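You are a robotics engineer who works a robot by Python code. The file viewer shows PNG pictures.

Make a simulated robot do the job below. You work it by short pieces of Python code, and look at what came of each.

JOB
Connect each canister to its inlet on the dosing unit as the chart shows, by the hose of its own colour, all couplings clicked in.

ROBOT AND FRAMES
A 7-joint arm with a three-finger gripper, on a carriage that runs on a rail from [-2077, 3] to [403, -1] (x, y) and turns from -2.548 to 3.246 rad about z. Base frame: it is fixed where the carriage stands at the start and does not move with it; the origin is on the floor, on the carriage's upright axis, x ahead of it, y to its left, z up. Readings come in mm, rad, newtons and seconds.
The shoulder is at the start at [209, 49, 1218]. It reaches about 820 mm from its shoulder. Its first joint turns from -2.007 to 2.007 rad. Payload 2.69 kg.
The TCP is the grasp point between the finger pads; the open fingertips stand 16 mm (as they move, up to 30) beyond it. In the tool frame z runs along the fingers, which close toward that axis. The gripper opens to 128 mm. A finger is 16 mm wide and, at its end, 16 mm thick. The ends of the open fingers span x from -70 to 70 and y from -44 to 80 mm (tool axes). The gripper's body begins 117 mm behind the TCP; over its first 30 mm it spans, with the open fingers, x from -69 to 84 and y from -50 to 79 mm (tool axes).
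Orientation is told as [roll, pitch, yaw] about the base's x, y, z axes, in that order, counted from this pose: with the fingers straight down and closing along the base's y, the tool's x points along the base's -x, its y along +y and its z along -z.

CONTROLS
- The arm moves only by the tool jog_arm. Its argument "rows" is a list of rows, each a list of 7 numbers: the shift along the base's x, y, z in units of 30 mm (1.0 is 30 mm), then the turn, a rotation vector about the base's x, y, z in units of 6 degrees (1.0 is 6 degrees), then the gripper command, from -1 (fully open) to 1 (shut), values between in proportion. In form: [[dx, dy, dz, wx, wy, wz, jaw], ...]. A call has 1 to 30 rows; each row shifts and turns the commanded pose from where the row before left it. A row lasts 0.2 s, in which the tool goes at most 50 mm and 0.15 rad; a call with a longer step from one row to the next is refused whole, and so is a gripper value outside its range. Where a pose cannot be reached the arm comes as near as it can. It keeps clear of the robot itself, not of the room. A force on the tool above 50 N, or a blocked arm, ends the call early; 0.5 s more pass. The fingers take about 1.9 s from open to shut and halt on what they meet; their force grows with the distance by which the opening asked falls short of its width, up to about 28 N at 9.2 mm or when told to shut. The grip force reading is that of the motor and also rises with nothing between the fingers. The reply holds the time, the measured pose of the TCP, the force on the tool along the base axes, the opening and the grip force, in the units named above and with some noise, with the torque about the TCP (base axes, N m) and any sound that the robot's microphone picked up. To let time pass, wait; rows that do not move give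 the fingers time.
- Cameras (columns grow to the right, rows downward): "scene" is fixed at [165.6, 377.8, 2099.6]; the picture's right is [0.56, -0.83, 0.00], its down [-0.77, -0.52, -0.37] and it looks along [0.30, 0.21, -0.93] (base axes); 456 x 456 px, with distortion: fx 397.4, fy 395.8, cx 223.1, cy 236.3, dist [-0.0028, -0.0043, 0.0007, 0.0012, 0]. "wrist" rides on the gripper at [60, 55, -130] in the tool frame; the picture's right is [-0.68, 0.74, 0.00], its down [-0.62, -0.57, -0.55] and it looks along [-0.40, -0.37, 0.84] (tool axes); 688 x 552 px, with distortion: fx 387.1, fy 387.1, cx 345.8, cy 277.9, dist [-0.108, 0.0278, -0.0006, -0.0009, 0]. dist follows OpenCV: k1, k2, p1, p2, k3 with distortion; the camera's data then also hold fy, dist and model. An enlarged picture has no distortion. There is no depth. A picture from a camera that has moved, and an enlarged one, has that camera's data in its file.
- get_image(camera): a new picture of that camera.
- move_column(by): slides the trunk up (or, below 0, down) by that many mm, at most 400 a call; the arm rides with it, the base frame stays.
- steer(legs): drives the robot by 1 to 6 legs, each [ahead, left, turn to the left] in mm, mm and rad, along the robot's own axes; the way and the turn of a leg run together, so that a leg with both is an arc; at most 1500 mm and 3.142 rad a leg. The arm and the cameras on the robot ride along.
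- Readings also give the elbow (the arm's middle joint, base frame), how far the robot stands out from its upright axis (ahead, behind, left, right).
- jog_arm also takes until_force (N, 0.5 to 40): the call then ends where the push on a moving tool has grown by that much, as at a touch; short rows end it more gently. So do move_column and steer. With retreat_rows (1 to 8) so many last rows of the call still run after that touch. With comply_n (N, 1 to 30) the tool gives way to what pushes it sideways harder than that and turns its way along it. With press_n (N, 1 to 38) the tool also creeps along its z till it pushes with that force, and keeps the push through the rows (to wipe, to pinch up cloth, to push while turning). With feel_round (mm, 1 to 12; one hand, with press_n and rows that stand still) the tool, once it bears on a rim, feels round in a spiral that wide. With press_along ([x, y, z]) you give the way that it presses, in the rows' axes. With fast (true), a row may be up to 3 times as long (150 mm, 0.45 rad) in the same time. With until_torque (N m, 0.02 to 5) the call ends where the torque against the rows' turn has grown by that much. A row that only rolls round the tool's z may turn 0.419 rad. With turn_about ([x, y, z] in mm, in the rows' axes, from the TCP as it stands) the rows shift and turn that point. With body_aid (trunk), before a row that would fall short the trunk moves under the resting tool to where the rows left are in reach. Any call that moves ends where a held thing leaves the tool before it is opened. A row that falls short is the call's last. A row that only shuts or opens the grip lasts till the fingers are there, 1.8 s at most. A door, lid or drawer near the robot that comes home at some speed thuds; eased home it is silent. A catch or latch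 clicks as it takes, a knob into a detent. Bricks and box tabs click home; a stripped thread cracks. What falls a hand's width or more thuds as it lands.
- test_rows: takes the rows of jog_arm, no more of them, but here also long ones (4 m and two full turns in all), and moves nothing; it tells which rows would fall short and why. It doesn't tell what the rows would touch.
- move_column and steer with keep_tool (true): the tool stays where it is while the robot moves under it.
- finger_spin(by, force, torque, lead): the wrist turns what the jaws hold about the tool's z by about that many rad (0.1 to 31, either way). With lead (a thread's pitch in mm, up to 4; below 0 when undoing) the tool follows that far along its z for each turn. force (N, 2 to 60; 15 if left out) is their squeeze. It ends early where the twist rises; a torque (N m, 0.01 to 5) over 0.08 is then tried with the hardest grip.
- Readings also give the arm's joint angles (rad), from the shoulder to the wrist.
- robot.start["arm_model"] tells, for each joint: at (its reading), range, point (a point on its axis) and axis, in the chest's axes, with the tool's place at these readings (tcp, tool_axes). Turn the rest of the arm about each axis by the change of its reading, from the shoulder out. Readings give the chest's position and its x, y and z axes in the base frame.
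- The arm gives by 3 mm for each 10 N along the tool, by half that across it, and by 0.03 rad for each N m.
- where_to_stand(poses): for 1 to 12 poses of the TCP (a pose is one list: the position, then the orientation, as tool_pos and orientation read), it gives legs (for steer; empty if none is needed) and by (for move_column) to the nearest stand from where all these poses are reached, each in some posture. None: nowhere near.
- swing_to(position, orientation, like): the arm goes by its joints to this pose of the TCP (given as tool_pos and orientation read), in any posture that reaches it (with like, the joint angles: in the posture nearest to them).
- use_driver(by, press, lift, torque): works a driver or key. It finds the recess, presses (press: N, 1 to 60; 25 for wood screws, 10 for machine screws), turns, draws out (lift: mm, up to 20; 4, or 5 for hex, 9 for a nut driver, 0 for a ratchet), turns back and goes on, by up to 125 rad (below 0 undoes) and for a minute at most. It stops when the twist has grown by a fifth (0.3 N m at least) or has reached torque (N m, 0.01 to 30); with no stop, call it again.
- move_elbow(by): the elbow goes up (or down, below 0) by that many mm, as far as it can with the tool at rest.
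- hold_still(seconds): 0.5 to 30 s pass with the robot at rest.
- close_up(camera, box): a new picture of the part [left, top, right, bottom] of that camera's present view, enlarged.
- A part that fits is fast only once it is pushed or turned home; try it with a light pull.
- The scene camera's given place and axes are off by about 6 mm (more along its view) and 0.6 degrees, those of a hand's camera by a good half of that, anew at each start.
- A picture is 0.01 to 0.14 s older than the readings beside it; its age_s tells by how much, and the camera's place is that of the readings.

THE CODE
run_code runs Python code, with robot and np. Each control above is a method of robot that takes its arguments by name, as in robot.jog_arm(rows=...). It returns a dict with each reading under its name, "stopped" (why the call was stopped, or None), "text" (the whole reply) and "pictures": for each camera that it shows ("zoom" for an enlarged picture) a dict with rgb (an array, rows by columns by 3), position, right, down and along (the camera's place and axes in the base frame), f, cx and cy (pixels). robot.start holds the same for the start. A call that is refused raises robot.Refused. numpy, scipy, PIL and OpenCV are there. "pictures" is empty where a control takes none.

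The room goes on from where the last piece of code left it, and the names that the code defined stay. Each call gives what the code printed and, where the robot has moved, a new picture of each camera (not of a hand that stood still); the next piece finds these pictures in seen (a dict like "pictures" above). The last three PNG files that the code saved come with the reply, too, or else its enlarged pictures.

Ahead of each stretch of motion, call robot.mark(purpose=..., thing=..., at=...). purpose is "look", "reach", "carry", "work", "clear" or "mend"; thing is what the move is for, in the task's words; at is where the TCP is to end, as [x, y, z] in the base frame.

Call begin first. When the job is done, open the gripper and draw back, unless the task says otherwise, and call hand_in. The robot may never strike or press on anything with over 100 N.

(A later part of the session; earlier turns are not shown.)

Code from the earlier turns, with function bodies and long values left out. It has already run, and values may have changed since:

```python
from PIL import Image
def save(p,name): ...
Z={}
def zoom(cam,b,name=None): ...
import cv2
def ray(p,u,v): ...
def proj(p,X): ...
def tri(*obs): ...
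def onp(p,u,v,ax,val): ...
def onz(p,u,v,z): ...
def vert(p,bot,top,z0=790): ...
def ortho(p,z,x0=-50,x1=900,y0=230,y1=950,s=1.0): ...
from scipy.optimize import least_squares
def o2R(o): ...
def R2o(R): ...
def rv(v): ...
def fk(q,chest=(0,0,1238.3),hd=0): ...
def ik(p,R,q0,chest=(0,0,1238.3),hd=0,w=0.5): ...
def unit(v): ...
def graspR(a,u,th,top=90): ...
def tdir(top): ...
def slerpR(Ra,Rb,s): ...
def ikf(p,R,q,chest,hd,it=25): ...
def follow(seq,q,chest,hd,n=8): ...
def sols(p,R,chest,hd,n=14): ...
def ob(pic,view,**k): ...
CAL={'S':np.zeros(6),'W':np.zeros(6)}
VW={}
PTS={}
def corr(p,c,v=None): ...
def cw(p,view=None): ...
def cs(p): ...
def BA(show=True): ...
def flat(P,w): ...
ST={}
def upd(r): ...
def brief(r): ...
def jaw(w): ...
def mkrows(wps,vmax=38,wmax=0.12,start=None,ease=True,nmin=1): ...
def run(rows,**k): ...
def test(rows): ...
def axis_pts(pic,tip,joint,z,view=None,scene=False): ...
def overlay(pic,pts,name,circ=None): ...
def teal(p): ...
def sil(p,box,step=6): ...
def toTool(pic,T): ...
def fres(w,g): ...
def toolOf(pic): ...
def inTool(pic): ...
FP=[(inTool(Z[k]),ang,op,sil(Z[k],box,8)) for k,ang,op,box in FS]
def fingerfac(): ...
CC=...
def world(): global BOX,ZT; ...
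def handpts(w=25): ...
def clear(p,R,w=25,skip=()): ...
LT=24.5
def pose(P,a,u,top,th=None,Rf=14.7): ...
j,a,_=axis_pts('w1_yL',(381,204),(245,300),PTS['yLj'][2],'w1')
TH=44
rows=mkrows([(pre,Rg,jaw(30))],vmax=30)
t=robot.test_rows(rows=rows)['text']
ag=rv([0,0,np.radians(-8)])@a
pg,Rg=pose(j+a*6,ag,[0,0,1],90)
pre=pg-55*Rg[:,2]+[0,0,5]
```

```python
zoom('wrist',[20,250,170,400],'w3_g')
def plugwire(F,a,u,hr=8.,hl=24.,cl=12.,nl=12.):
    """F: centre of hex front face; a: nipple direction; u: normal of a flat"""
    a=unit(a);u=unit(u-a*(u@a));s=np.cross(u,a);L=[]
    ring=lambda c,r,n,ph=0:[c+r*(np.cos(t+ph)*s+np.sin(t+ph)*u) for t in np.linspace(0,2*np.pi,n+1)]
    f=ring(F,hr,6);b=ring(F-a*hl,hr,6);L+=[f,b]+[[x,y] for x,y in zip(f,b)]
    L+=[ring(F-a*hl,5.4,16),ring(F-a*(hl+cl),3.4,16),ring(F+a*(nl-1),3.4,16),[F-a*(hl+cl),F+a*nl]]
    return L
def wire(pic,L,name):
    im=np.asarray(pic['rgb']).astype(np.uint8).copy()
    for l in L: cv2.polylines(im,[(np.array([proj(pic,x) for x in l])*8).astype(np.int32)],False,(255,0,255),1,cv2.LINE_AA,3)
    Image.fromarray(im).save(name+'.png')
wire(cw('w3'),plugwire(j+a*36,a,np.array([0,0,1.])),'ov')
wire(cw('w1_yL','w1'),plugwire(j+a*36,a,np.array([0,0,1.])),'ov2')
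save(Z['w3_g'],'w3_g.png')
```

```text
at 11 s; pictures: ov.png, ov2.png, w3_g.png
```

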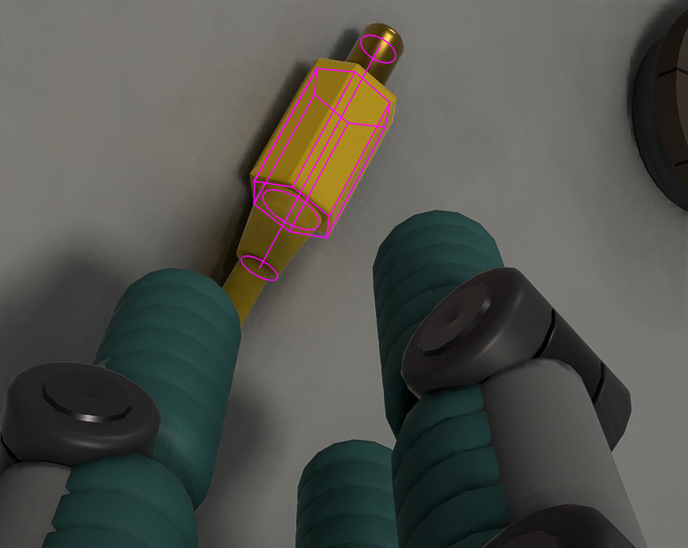

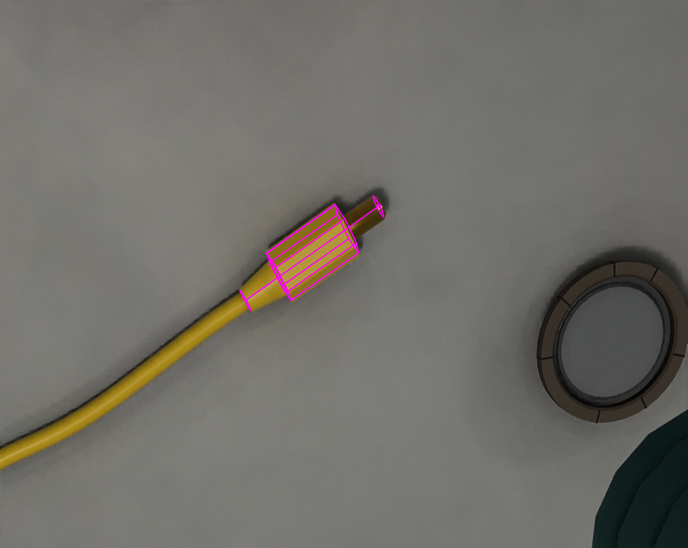

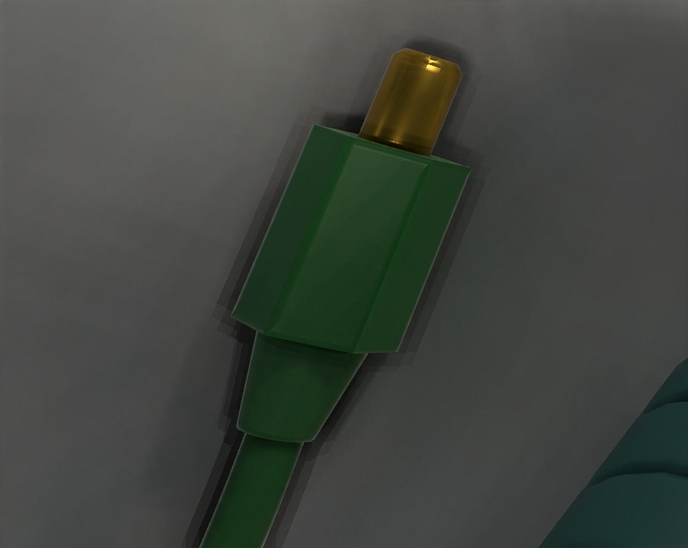

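```python
ob('w3','w3',yLj=(257,263));ob('w3_g','w3',gLj=(276,430))
BA()
def pv(F,a,u,k,end,hr,hl):
    s=np.cross(u,a);t=np.radians(60*k);return F-a*hl*end+hr*(np.cos(t)*s+np.sin(t)*u)
# s = u x a : for a=-x,u=z -> s=-y
V3=[(0,0,(317,59)),(1,0,(358,64)),(2,0,(396,97)),(0,1,(251,175)),(1,1,(288,183)),(2,1,(329,215)),(3,1,(331,234))]
V1=[(0,0,(334,204)),(3,0,(359,254)),(0,1,(267,253)),(3,1,(293,302))]
def f(x):
    F=x[:3];Rr=rv(x[3:6]);aa=Rr@a;uu=Rr@[0,0,1.];r=[]
    for pic,V in ((cw('w3','w3'),V3),(cw('w1_yL','w1'),V1)):
        for k,e,q in V: r+=list(proj(pic,pv(F,aa,uu,k,e,x[6],x[7]))-q)
    r+=list(proj(cw('w3','w3'),F-aa*(x[7]+x[8]))-[257,263])+list(proj(cw('w1_yL','w1'),F-aa*(x[7]+x[8]))-[245,300])+list(proj(cw('w1_yL','w1'),F+aa*x[9])-[381,205])
    return np.array(r)
s=least_squares(f,np.r_[j+a*36,0,0,0,8,24,12,12]);print(s.x[:3],np.degrees(s.x[3:6]),s.x[6:].round(2).tolist(),s.fun)
FP.append((inTool(Z['w3']),330,0,sil(Z['w3'],[(112,250,200,320),(225,325,260,450)],8)))
p3,R3=toolOf(Z['w3'])
def fwire(p,R,w,L=28,fil=3):
    out=[]
    for ang in (90,210,330):
        c=(w/2+8)*tdir(ang)
        for r_,z in ((8,L-fil),(8-fil,L),(8,L-20)): out.append([p+R@(c+r_*tdir(t)+[0,0,z]) for t in range(0,361,15)])
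    return out
wire(cw('w3'),fwire(p3,R3,22),'ov')
FP.pop()
```

```text
S [ 3.6 -0.9  2.8] [-0.04, -0.21, -0.48] W [3.2 0.1 9.2] [-0.13, -0.16, 0.31]
rms 0.6 []
A [ 387.3  759.2 1044.7]; C [ 528.1  759.1 1044.6]; D [ 598.5  759.1 1044.6]; bLj [173.5 367.8 769.4]; bRj [712.9 378.5 768.8]; capB [245.9 592.4 935.8]; capG [446.9 544.9 935.8]; capR [741.4 607.6 935.9]; capY [559.  670.9 935.8]; gLj [210.5 427.1 768.4]; gRj [747.3 482.6 768.7]; rLj [155.2 319.  768.9]; rRj [694.8 344.1 769.3]; yLj [ 99.3 515.9 768.9]; yRj [630.  434.8 769.1]; 
[ 64.8 523.7 772.2] [3.5 5.5 0.7] [8.53, 23.65, 11.83, 11.83] [ 1.2 -0.3 -1.1  0.6 -0.2 -0.4 -0.2 -0.1  0.6  0.5  0.3 -0.9 -0.8  0.1 -0.4 -0.5  0.6  1.  -1.1 -1.5 -0.7 -0.3  0.5  0.9  1.1 -0.1  0.2  0.2]
at 11 s; pictures: ov.png
```

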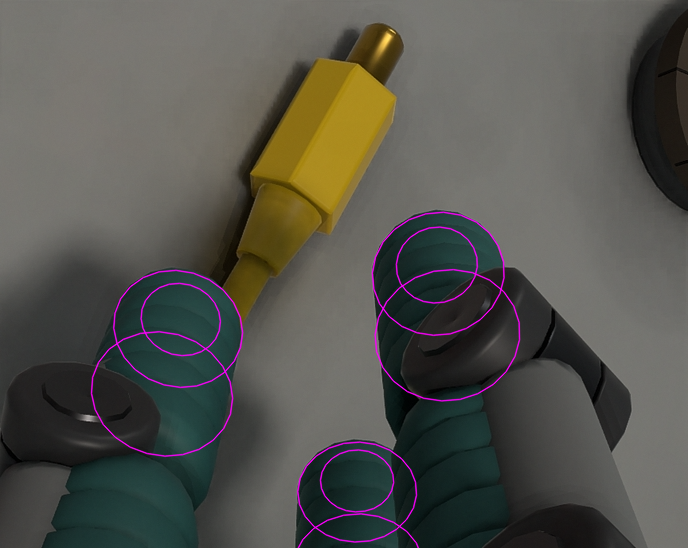

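```python
def sync():
    pic=robot.get_image(camera='wrist')['pictures']['wrist'];ST['p'],ST['R']=toolOf(pic);return pic
sync()
HR,HL,CL,NL=8.5,23.7,11.8,11.9
j=PTS['yLj'].copy();LT=25
pg,Rg=pose(j+a*5.5,ag,[0,0,1],90)
print(pg,clear(pg,Rg,20))
run(mkrows([(pg+[0,0,8]-ag*1.0,Rg,jaw(22))],vmax=15))
sync();print(ST['p'])
d=pg-ST['p']
rows=[[d[0]/60,d[1]/60,-2/30,0,0,0,jaw(22)]]*2+[[0,0,-1/30,0,0,0,jaw(22)]]*8
run(rows,until_force=2.5)
sync();print(ST['p'])
zoom('wrist',[265,140,425,300],'w4')
```

```text
[105.2 512.8 792. ] [('B', 14), ('table', 15), ('Bc', 32)]
t 12.6 p [105.0, 512.4, 800.7] o [0.764, 0.005, 1.203] F [-0.6, -0.2, 0.5] T [0.01, 0.04, 0.01] w 22.2 ff 0.0 q [-0.37, 0.39, 1.47, 2.05, 1.87, 1.09, -2.32] cz 1238.1 STOP None ["joints allow a turn about the tool's z of: [5.236, -0.698]"]
[105.  513.3 800.1]
t 14.6 p [105.0, 513.9, 792.1] o [0.764, 0.004, 1.203] F [0.0, 0.1, 0.6] T [0.0, -0.03, 0.01] w 21.9 ff 0.0 q [-0.37, 0.39, 1.49, 2.03, 1.87, 1.09, -2.32] cz 1238.1 STOP stopped in row 7: the force on the tool changed by as much as was asked; the commanded pose now lies on the row's line, as far along as the tool got ["joints allow a turn about the tool's z of: [5.236, -0.698]", "stopped in row 7: the force on the tool changed by as much as was asked; the commanded pose now lies on the row's line, as far along as the tool got"]
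[104.3 512.3 793.1]
at 15 s; pictures: scene, wrist, w4.png
```

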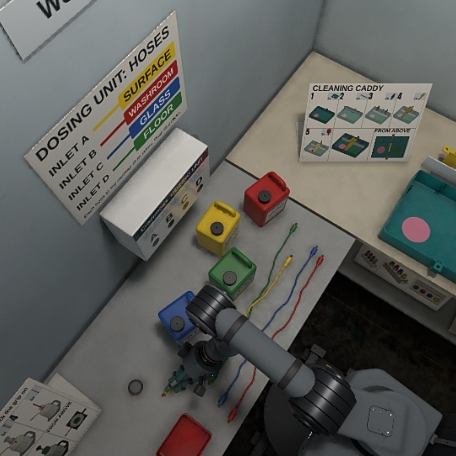

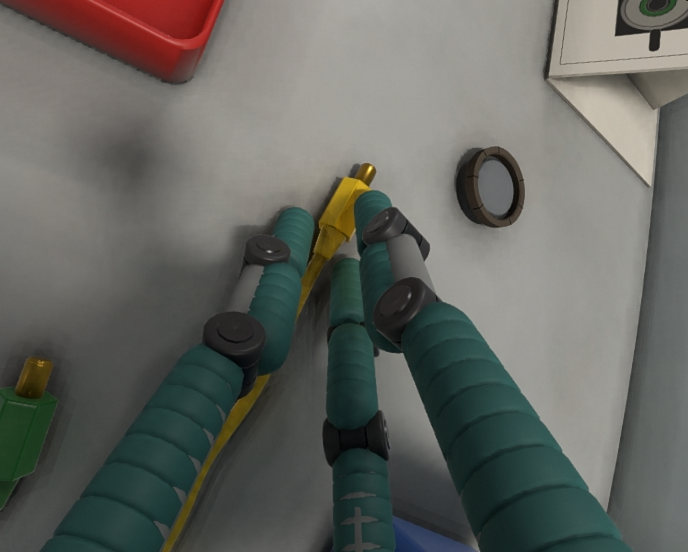

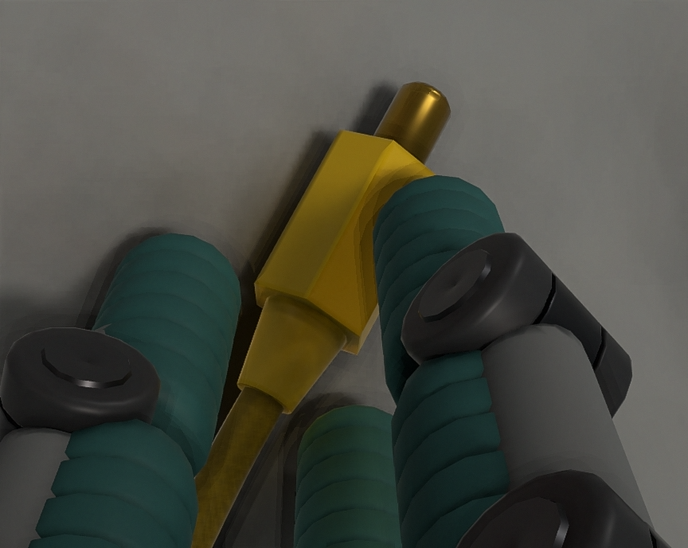

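```python
def camT(pic): return corr(inTool(Z[pic] if isinstance(pic,str) else pic),CAL['W'])
def gframe(top,th=None):
    """grasp frame in tool coords: a (nipple), s, u"""
    R=graspR([1,0,0],[0,0,1],th or TH,top);return R.T@[1,0,0],R.T@[0,1,0],R.T@[0,0,1]
def fitplug(pic,top,V,joint=None,tip=None,prior=None,show=True,sg=(1,3)):
    c=camT(pic);a0,s0,u0=gframe(top);P0=np.array([0,0,LT])-7.3*tdir(top)
    def un(x): Rr=rv(x[3:6]);return x[:3],Rr@a0,Rr@u0
    def f(x):
        F,aa,uu=un(x);r=[]
        for k,e,q in V: r+=list((proj(c,pv(F,aa,uu,k,e,HR,HL))-q)/1.5)
        if joint is not None: r+=list((proj(c,F-aa*(HL+CL))-joint)/2.5)
        if tip is not None: r+=list((proj(c,F+aa*NL)-tip)/2.5)
        if prior: 
            Cn=F-aa*(HL+5.5)-P0;r+=[Cn@s0/sg[0],Cn@u0/sg[1]]
        return np.array(r)
    s=least_squares(f,np.r_[P0+a0*(HL+5.5),0,0,0]);F,aa,uu=un(s.x);G=np.stack([a0,s0,u0],1)
    print('cone pt rel. pinch (a,s,u)',(F-aa*(HL+5.5)-P0)@G,'tip',(F+aa*NL-P0)@G,'yaw,pitch',np.degrees([np.arctan2(aa@s0,aa@a0),np.arcsin(aa@u0)]),'roll',np.degrees(np.arcsin(uu@s0)).round(1),'res',abs(s.fun).max().round(1))
    if show: wire(c,plugwire(F,aa,uu,HR,HL,CL,NL),'ov')
    return F,aa,uu
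fitplug('w4',90,[(0,0,(341,131)),(1,0,(392,139)),(0,1,(255,286)),(1,1,(303,297)),(2,1,(358,336)),(3,1,(356,354))],joint=(264,396),tip=(429,99))
```

```text
cone pt rel. pinch (a,s,u) [ 2.   0.5 -0.4] tip [42.5  6.4  2.8] yaw,pitch [8.2 4.3] roll 2.2 res 1.4
at 15 s; pictures: ov.png
```

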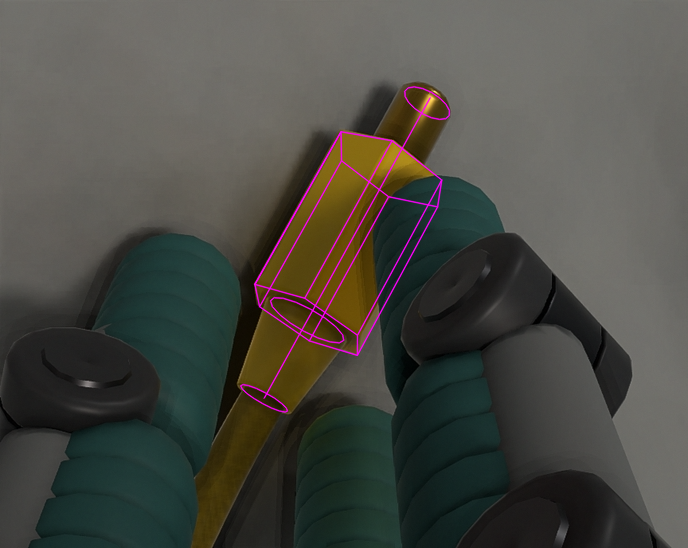

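```python
d=ag*1.5+[0,0,-1.2]
rows=[[*(ag*1.5/30),0,0,0,jaw(20)],[0,0,-.6/30,0,0,0,jaw(16)],[0,0,-.6/30,0,0,0,jaw(12)],[0,0,0,0,0,0,1.0],[0,0,0,0,0,0,1.0]]
run(rows)
zoom('wrist',[265,140,425,300],'w5')
```

```text
t 20.8 p [102.0, 512.1, 793.0] o [0.764, 0.004, 1.203] F [-0.1, 0.6, -0.9] T [0.02, -0.03, 0.03] w 12.4 ff 27.9 q [-0.37, 0.39, 1.5, 2.02, 1.87, 1.09, -2.32] cz 1238.1 STOP None ['mean force: [-0.22, 0.23, -0.15]', "joints allow a turn about the tool's z of: [5.236, -0.698]"]
at 21 s; pictures: scene, wrist, w5.png
```

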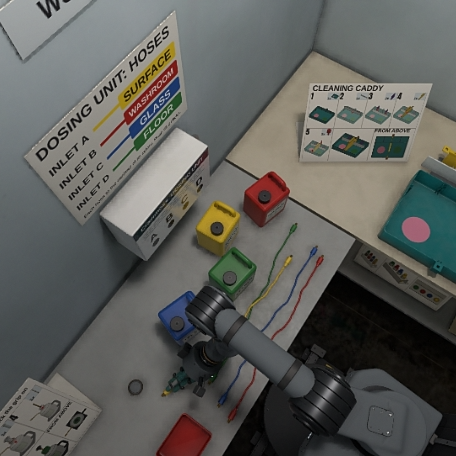

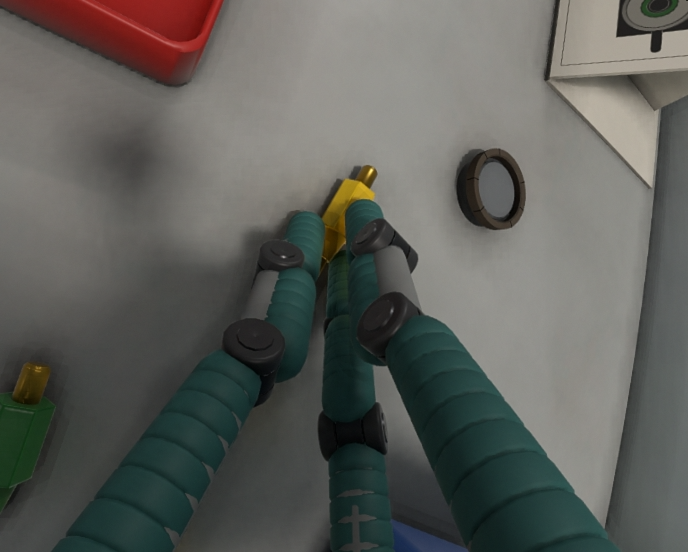

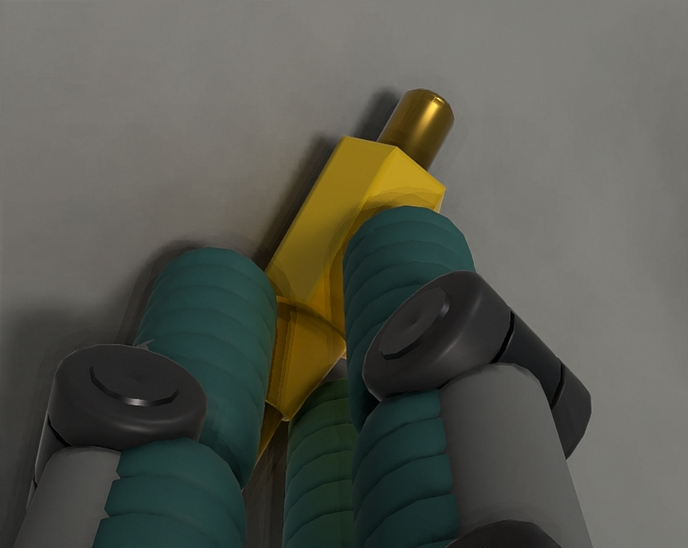

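```python
sync()
robot.mark(purpose="carry",thing="yellow hose, left coupling to the yellow canister",at=[536,671,990])
run(mkrows([(ST['p']+[5,-8,50],ST['R'],1.),(ST['p']+[40,-35,130],ST['R'],1.)],vmax=25))
zoom('wrist',[265,140,425,300],'w6')
```

```text
t 25.2 p [143.4, 477.3, 920.9] o [0.764, 0.004, 1.203] F [-0.3, -0.3, -0.2] T [0.03, 0.0, 0.01] w 12.4 ff 27.9 q [-0.3, 0.48, 1.05, 2.52, 1.79, 1.05, -2.4] cz 1238.1 STOP None ["joints allow a turn about the tool's z of: [5.411, -1.745]"]
at 25 s; pictures: scene, wrist, w6.png
```

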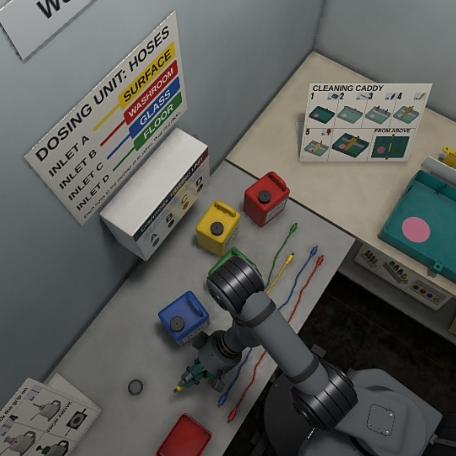

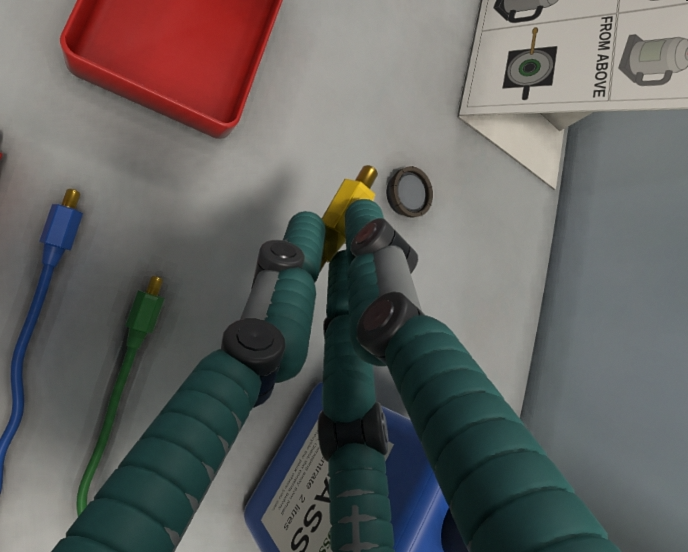

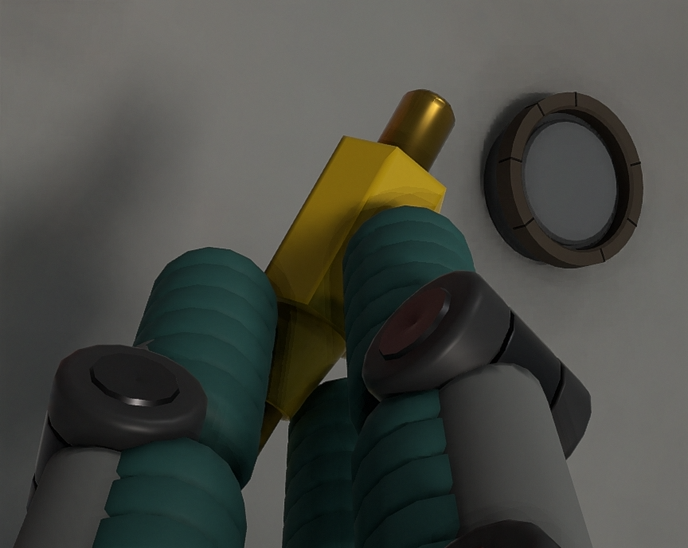

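```python
zoom('scene',[160,360,210,410],'s6');zoom('wrist',[305,155,405,235],'w6b')
F,aa,uu=fitplug('w6',90,[(0,0,(344,137)),(1,0,(396,146)),(2,0,(446,188)),(1,1,(309,304))],joint=None,tip=(432,107),prior=True)
sync();p,R=ST['p'],ST['R']
wire(cs('s6'),plugwire(p+R@F,R@aa,R@uu,HR,HL,CL,NL),'ov2');save(Z['w6b'],'w6b.png')
```

```text
cone pt rel. pinch (a,s,u) [0.7 0.4 1.5] tip [41.4  5.7  3.5] yaw,pitch [7.3 2.8] roll 1.1 res 0.7
at 28 s; pictures: ov.png, ov2.png, w6b.png
```

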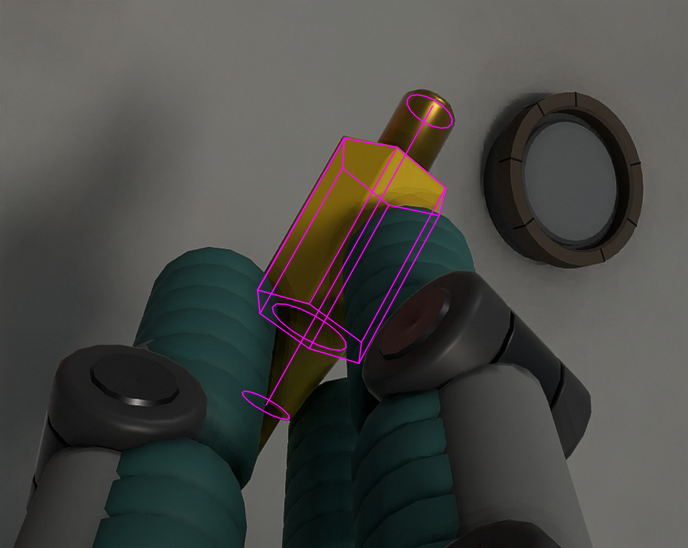

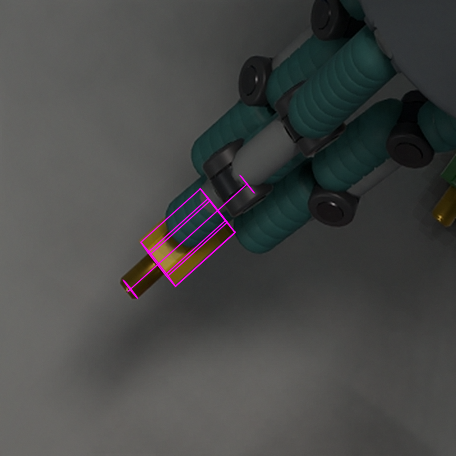

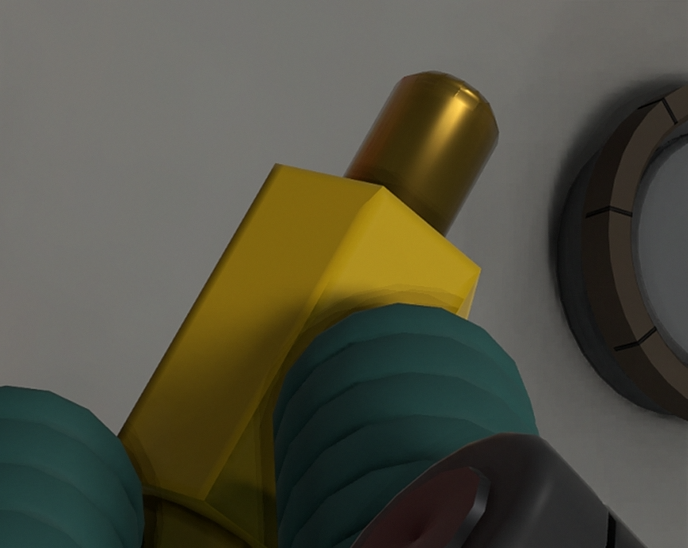

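```python
def inspose(F,aa,uu,hole,ain,udir,gap):
    """tool pose that puts the nipple tip `gap` mm before the hole, axis along ain"""
    ain=unit(ain);u=np.array(udir,float);u=unit(u-ain*(u@ain));u0=unit(uu-aa*(uu@aa))
    R=np.stack([ain,u,np.cross(ain,u)],1)@np.stack([aa,u0,np.cross(aa,u0)],1).T
    return hole-ain*gap-R@(F+aa*NL),R
def simulate(rows,w=14,skip=()):
    p,R,q=ST['p'].copy(),ST['R'].copy(),ST['q'].copy();worst=(None,1e9);qs=[];em=0
    for i,r_ in enumerate(rows):
        p=p+np.array(r_[:3])*30;R=rv(np.array(r_[3:6])*np.radians(6))@R
        c=clear(p,R,(1-r_[6])*64 if r_[6]<1 else 13,skip)[0]
        if c[1]<worst[1]: worst=(c[0],c[1],i)
        q,e=ikf(p,R,q,ST['chest'],ST['hd']);em=max(em,e)
    print('worst clearance',worst,'end q',np.round(q,2).tolist(),'ik err',round(em,1))
for ud in ([-1,0,0],[-1,-.3,0],[-1,-.6,0]):
    pc,Rc=inspose(F,aa,uu,PTS['capY'],[0,0,-1],ud,-12);print(pc,clear(pc,Rc,13))
UD=[-1,-.35,0]
pc,Rc=inspose(F,aa,uu,PTS['capY'],[0,0,-1],UD,22)
wps=[([290,440,1060],slerpR(ST['R'],Rc,.45),1.),([520,490,1120],slerpR(ST['R'],Rc,.95),1.),(pc+[5,-25,50],Rc,1.),(pc,Rc,1.)]
rows=mkrows(wps,vmax=32);simulate(rows);test(rows);print(pc)
```

```text
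[536.8 670.3 976.6] [('unit', 23), ('Yc', 27), ('Y', 35)]
[537.9 664.  976.6] [('Yc', 26), ('Y', 35), ('Gh', 54)]
[540.3 659.  976.6] [('Yc', 24), ('Y', 35), ('Gh', 44)]
worst clearance ('Yc', 56, 22) end q [-0.91, 1.2, 1.04, 1.43, -1.75, 0.66, 0.6] ik err 0.2
23 rows: every row is in reach
[ 538.2  663.  1010.6]
at 30 s; pictures: scene, wrist
```

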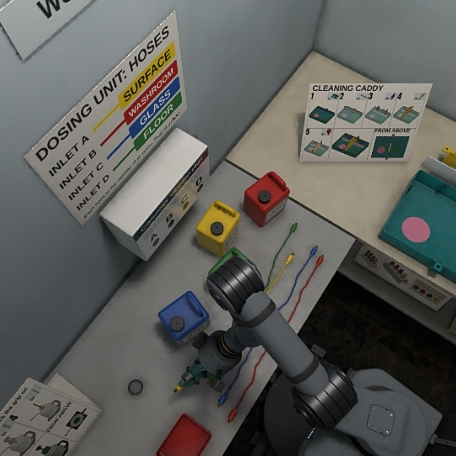

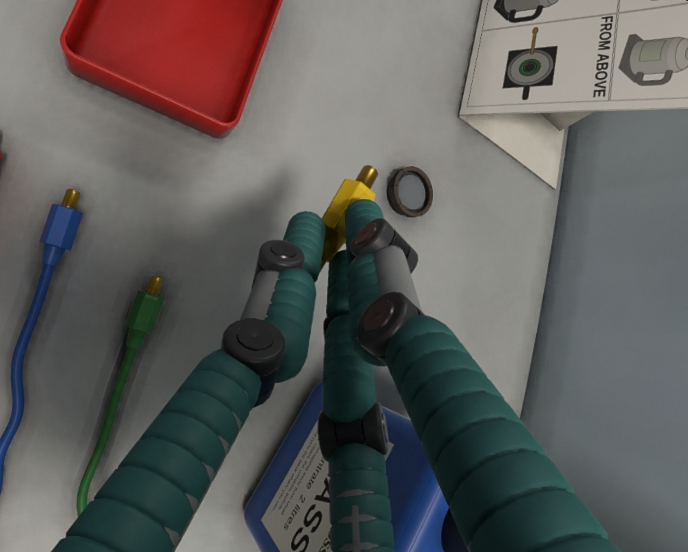

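```python
run(mkrows(wps[:2],vmax=32))
zoom('scene',[180,170,340,330],'s7')
```

```text
t 36.0 p [519.6, 490.9, 1120.5] o [-0.767, -0.149, 1.859] F [0.2, 0.7, -0.3] T [-0.04, 0.07, 0.03] w 11.9 ff 27.6 q [-1.23, 1.7, 0.46, 2.0, -1.71, 0.46, 0.56] cz 1238.3 STOP None ["joints allow a turn about the tool's z of: [2.618, -4.014]"]
at 36 s; pictures: scene, wrist, s7.png
```

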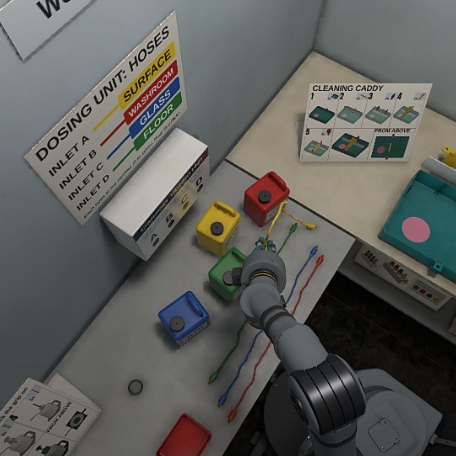

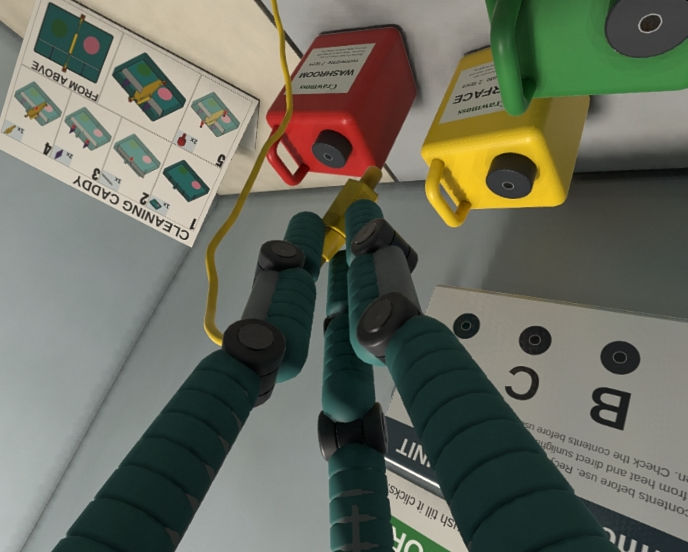

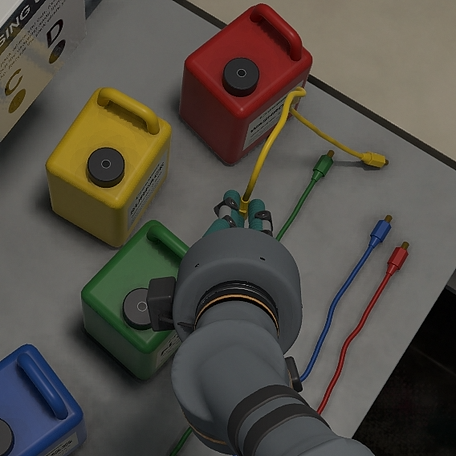

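```python
W7=seen['wrist']
zoom('scene',[255,190,325,260],'s7b');zoom('wrist',[265,140,425,300],'w7');zoom('wrist',[420,280,660,440],'w7_inl')
def curve3(pa,A,pb,B,n=200):
    B=np.array(B,float);t=np.r_[0,np.cumsum(np.linalg.norm(np.diff(B,axis=0),axis=1))];Bi=np.stack([np.interp(np.linspace(0,t[-1],n),t,B[:,k]) for k in (0,1)],1)
    for u,v in A:
        res=[tri((pa,u,v),(pb,*b)) for b in Bi];e=np.array([x[1][0] for x in res])
        idx=[i for i in range(n) if e[i]<2.5 and e[i]<=e[max(i-1,0)] and e[i]<=e[min(i+1,n-1)]]
        print((u,v),[(i,res[i][0]) for i in idx])
curve3(cw(W7),[(222,343),(209,325),(213,285),(208,255),(230,220),(252,175),(275,135),(288,112),(287,75),(274,5)],cs('s7'),[(245,200),(252,180),(262,155),(275,130),(284,112),(290,95),(303,91),(297,100),(293,112),(310,122),(330,140),(352,150),(365,157)])
for z in (769,800,850,900): print(onz(cs('s7'),365,157,z),onz(cs('s7'),386,163,z))
```

```text
(222, 343) [(56, array([ 588. ,  504.7, 1163.8]))]
(209, 325) [(77, array([ 615.4,  508.9, 1158.1]))]
(213, 285) [(96, array([ 650.4,  517.7, 1133.4])), (127, array([ 635. ,  507.5, 1135.7]))]
(208, 255) [(106, array([ 669.2,  513.3, 1115. ])), (110, array([ 667.1,  512.2, 1115.4])), (133, array([ 643.5,  501.2, 1120. ]))]
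(230, 220) [(103, array([ 683.3,  520.6, 1081. ])), (118, array([ 672.4,  515.8, 1084.4])), (129, array([ 658.8,  509.7, 1088.5]))]
(252, 175) [(101, array([ 707.3,  528.9, 1030. ])), (122, array([ 690.1,  520.8, 1038.1])), (128, array([ 681.4,  517.2, 1042. ]))]
(275, 135) [(98, array([734.4, 540.1, 969.7])), (127, array([707.9, 526.9, 986.4]))]
(288, 112) [(96, array([753.6, 547.9, 926.9])), (127, array([726.4, 533.1, 947.2]))]
(287, 75) [(108, array([802.4, 546.2, 857. ])), (137, array([750.7, 524.1, 899.1]))]
(274, 5) [(173, array([779.9, 480.5, 827.7]))]
[812.  446.2 769. ] [820.1 419.9 769. ]
[797.  444.5 800. ] [804.9 418.9 800. ]
[772.8 441.9 850. ] [780.4 417.2 850. ]
[748.6 439.2 900. ] [755.9 415.6 900. ]
at 36 s; pictures: s7b.png, w7.png, w7_inl.png
```

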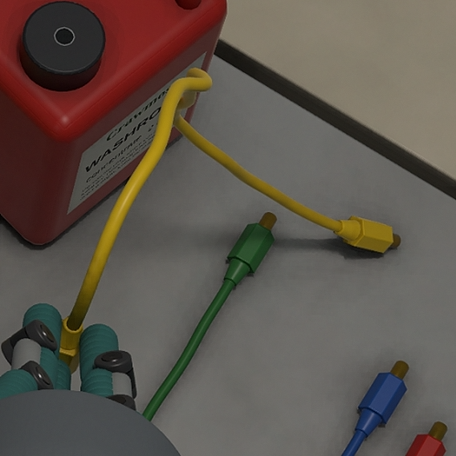

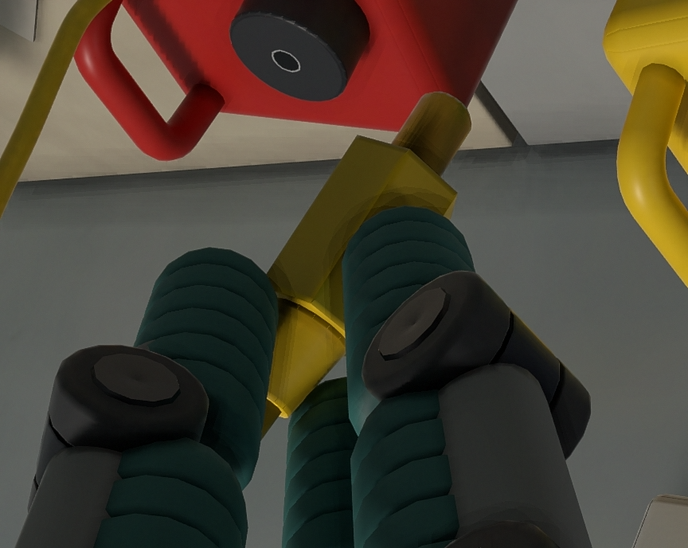

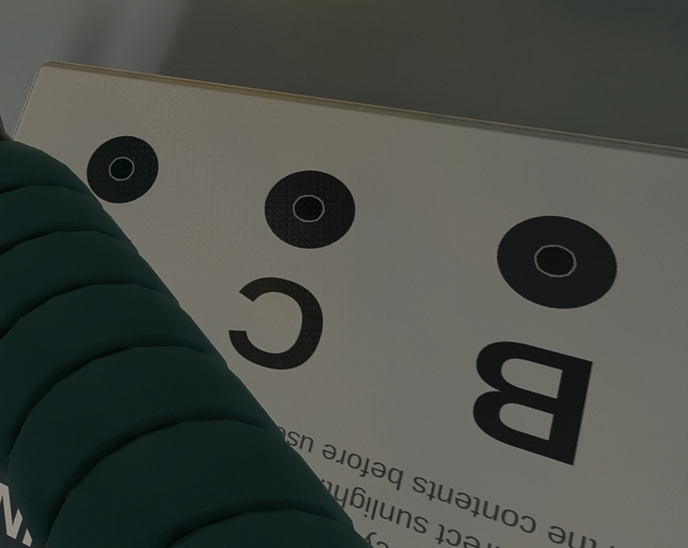

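```python
ob('w7_inl','w7',D=(121.5,168.5),C=(309,208.5),B=(555.5,260.5));ob('w7','w7',capR=(286,60.5))
BA();world()
F,aa,uu=fitplug('w7',90,[(0,0,(359,136)),(1,0,(409,149)),(2,0,(457,194)),(1,1,(312,306))],joint=None,tip=(447,110),prior=True)
sync()
UD=[-1,-.08,0]
pc,Rc=inspose(F,aa,uu,PTS['capY'],[0,0,-1],UD,20)
print(pc,clear(*inspose(F,aa,uu,PTS['capY'],[0,0,-1],UD,-12),13))
wps=[([505,600,1085],rv([np.radians(18),0,0])@Rc,1.),(pc+[0,-8,22],rv([np.radians(5),0,0])@Rc,1.),(pc,Rc,1.)]
rows=mkrows(wps,vmax=22,wmax=.07);simulate(rows);t=test(rows)
```

```text
S [ 2.9 -0.   4.6] [-0.04, -0.21, -0.54] W [ 3.1 -0.   9.4] [-0.07, -0.13, 0.27]
rms 0.59 []
A [ 385.9  758.3 1046. ]; B [ 456.   758.4 1045.8]; C [ 526.   758.3 1046. ]; D [ 596.3  758.4 1045.9]; bLj [173.2 368.  769.6]; bRj [711.8 379.2 769.1]; capB [245.4 592.3 936. ]; capG [446.  545.1 936.1]; capR [739.8 607.9 936.2]; capY [557.7 671.  936.1]; gLj [210.1 427.3 768.6]; gRj [746.1 483.2 769. ]; rLj [155.  319.1 769.1]; rRj [693.9 344.8 769.7]; yLj [ 99.  515.8 769.1]; yRj [629.  435.3 769.4]; 
cone pt rel. pinch (a,s,u) [1.1 0.6 1.3] tip [41.8  4.5  5.6] yaw,pitch [5.4 5.9] roll -0.6 res 1.1
[ 534.9  668.5 1008.2] [('Yc', 26), ('Y', 34), ('unit', 35)]
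worst clearance ('unit', 35, 12) end q [-0.75, 0.92, 1.15, 1.22, -1.56, 1.01, 0.41] ik err 0.0
13 rows: every row is in reach
at 36 s; pictures: scene, wrist, ov.png
```

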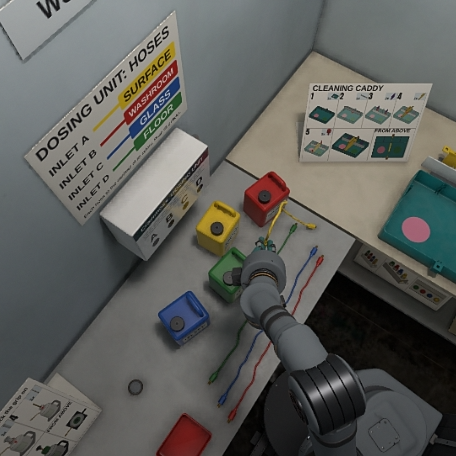

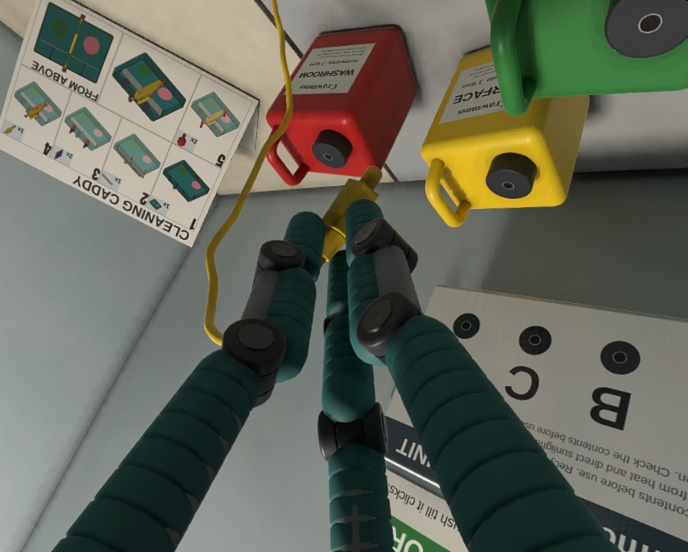

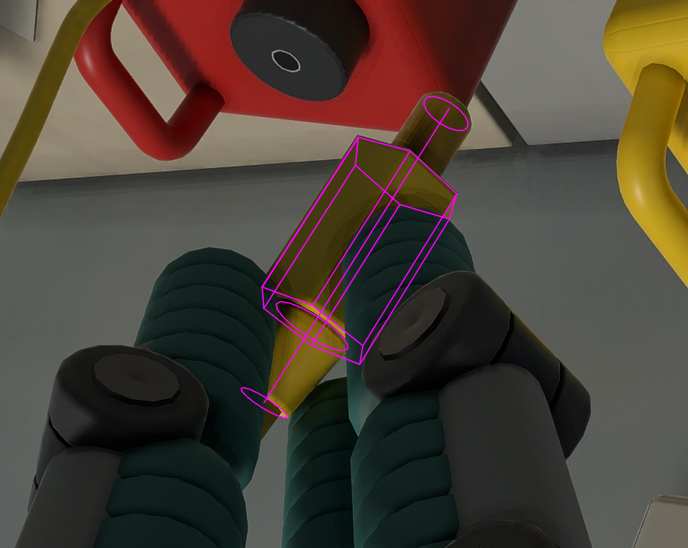

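```python
run(rows)
zoom('wrist',[290,100,450,260],'w8');zoom('scene',[180,170,340,330],'s8')
```

```text
t 39.3 p [533.4, 668.6, 1008.2] o [-0.909, -0.086, 1.665] F [0.2, -0.2, 0.2] T [0.02, 0.02, 0.01] w 11.9 ff 28.1 q [-0.79, 0.96, 1.17, 1.18, -1.54, 1.02, 0.37] cz 1238.7 STOP None ["joints allow a turn about the tool's z of: [3.316, -3.665]"]
at 39 s; pictures: scene, wrist, w8.png, s8.png
```

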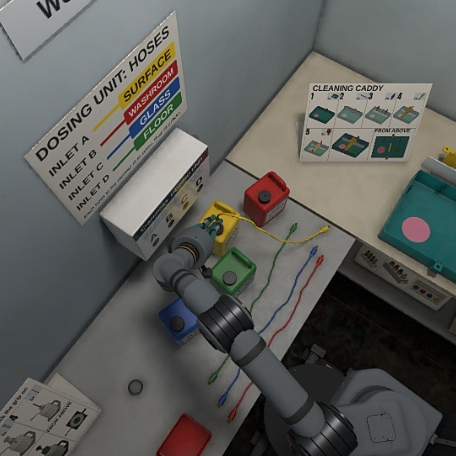

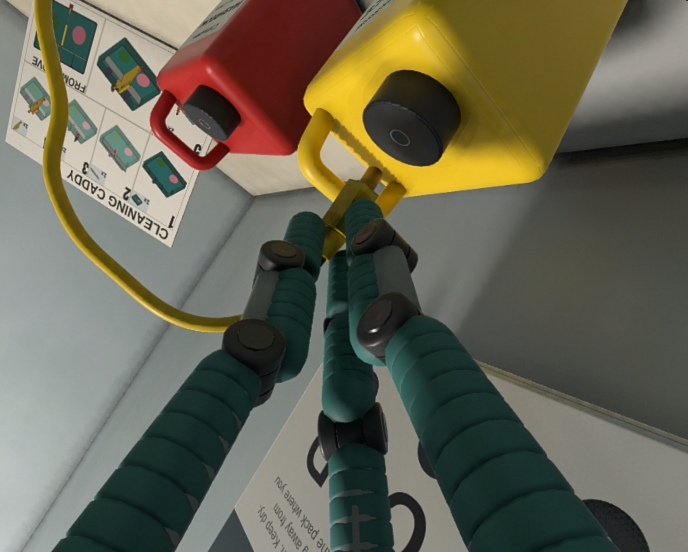

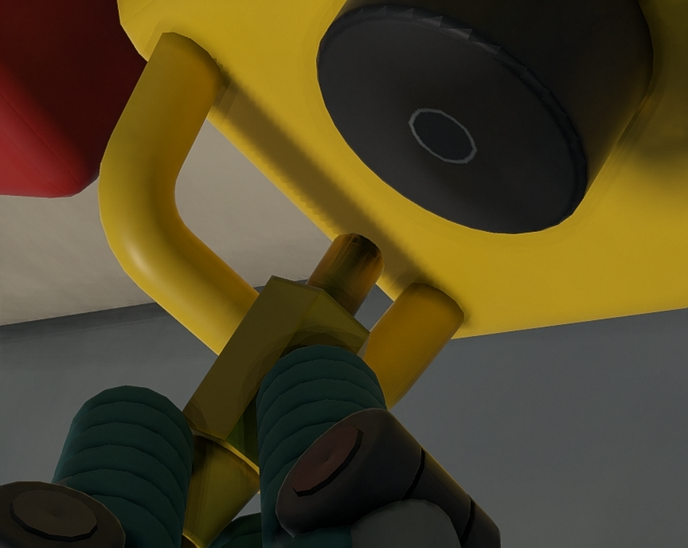

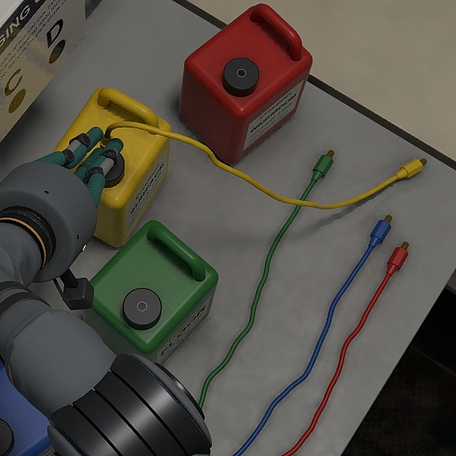

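```python
ob('w8','w8',capY=(442.5,136))
BA(False);print(PTS['capY'],VW['w8'][:3],np.degrees(VW['w8'][3:]))
zoom('wrist',[330,120,425,215],'w8b')
F,aa,uu=fitplug('w8',90,[(0,0,(273,275)),(1,0,(324,289)),(2,0,(370,333)),(1,1,(224,443))],joint=None,tip=(360,251),prior=True)
p,R=toolOf(Z['w8']);c=cw('w8')
hole=onz(c,442.5,136,PTS['capY'][2]);print('hole',hole,'tip',p+R@(F+aa*NL),'axis',(R@aa).round(3).tolist())
print('ring dia',np.linalg.norm(onz(c,411,116,936.1)-onz(c,474,156,936.1)))
wire(camT('w8b'),plugwire(F,aa,uu,HR,HL,CL,NL)+[[F+aa*NL,F+aa*(NL+20)],[F+aa*(NL+20)+3.7*(np.cos(t)*uu+np.sin(t)*np.cross(aa,uu)) for t in np.linspace(0,6.3,20)]],'ov')
```

```text
[557.7 671.7 935.4] [ 0.1 -0.1  0.1] [-0. -0. -0.]
cone pt rel. pinch (a,s,u) [0.8 1.1 1.7] tip [41.4  4.5  6.3] yaw,pitch [4.8 6.4] roll -1.0 res 1.3
hole [557.3 671.8 935.4] tip [556.9 670.6 956.2] axis [-0.008, 0.003, -1.0]
ring dia 10.250786922653932
at 39 s; pictures: w8b.png, ov.png
```

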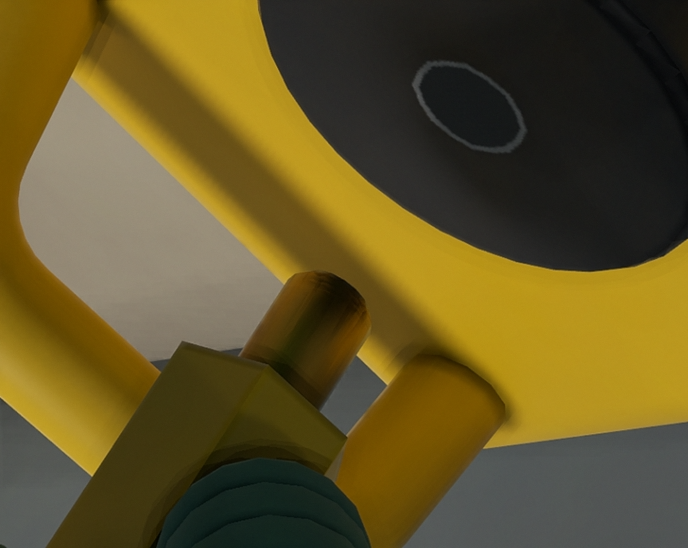

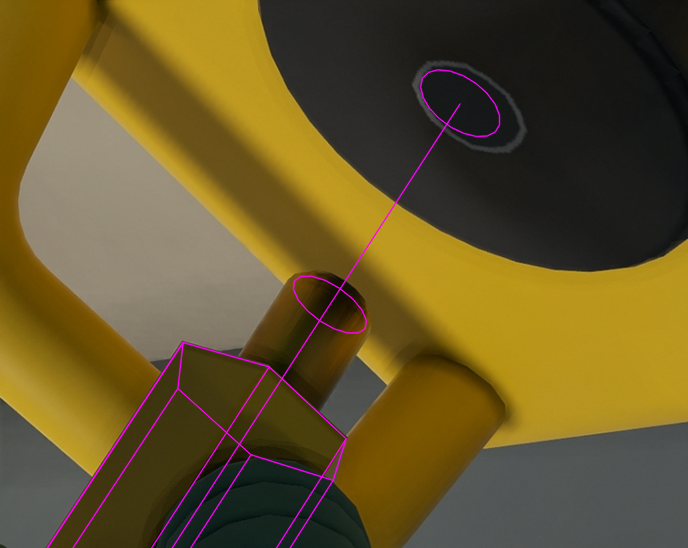

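```python
robot.mark(purpose="work",thing="push yellow hose coupling into the yellow canister",at=[534,670,976])
rows=[[.2/30,.6/30,-5/30,0,0,0,1],[.2/30,.6/30,-5/30,0,0,0,1],[0,0,-5/30,0,0,0,1],[0,0,-3/30,0,0,0,1]]+[[0,0,-2/30,0,0,0,1]]*7
run(rows,until_force=4)
zoom('wrist',[330,120,425,215],'w9');p,R=toolOf(Z['w9']);print('tip',p+R@(F+aa*NL))
```

```text
t 41.3 p [534.3, 670.3, 988.7] o [-0.909, -0.088, 1.665] F [0.2, 0.5, 0.8] T [0.07, -0.03, 0.0] w 11.9 ff 28.9 q [-0.78, 0.95, 1.22, 1.15, -1.56, 1.0, 0.41] cz 1238.6 STOP stopped in row 7: the force on the tool changed by as much as was asked; the commanded pose now lies on the row's line, as far along as the tool got ["joints allow a turn about the tool's z of: [3.316, -3.665]", "stopped in row 7: the force on the tool changed by as much as was asked; the commanded pose now lies on the row's line, as far along as the tool got"]
tip [557.8 671.7 938.4]
at 41 s; pictures: scene, wrist, w9.png
```

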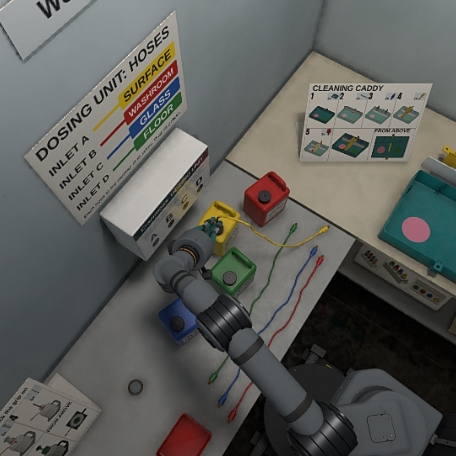

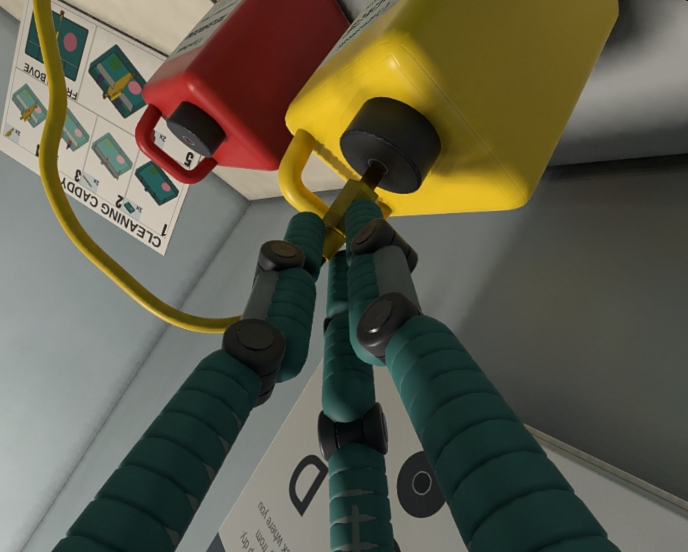

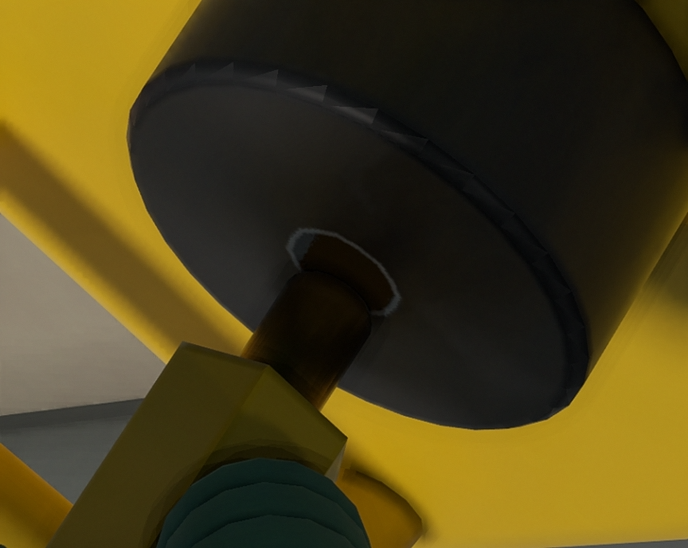

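```python
zoom('scene',[200,208,240,248],'s9');zoom('wrist',[355,145,400,190],'w9b')
def bright(pic,g=2.5):
    q=dict(pic);q['rgb']=np.clip(255*(np.asarray(pic['rgb'])/255.)**(1/g*1.3),0,255).astype(np.uint8);return q
p,R=toolOf(Z['w9'])
circ=lambda c,r,ax:[c+r*(np.cos(t)*np.eye(3)[(ax+1)%3]+np.sin(t)*np.eye(3)[(ax+2)%3]) for t in np.linspace(0,2*np.pi,40)]
wire(bright(cs('s9')),plugwire(p+R@F,R@aa,R@uu,HR,HL,CL,NL)+[circ(PTS['capY'],18.5,2)],'ov')
save(bright(Z['s9']),'s9.png');save(bright(Z['w9b']),'w9b.png')
```

```text
at 41 s; pictures: ov.png, s9.png, w9b.png
```

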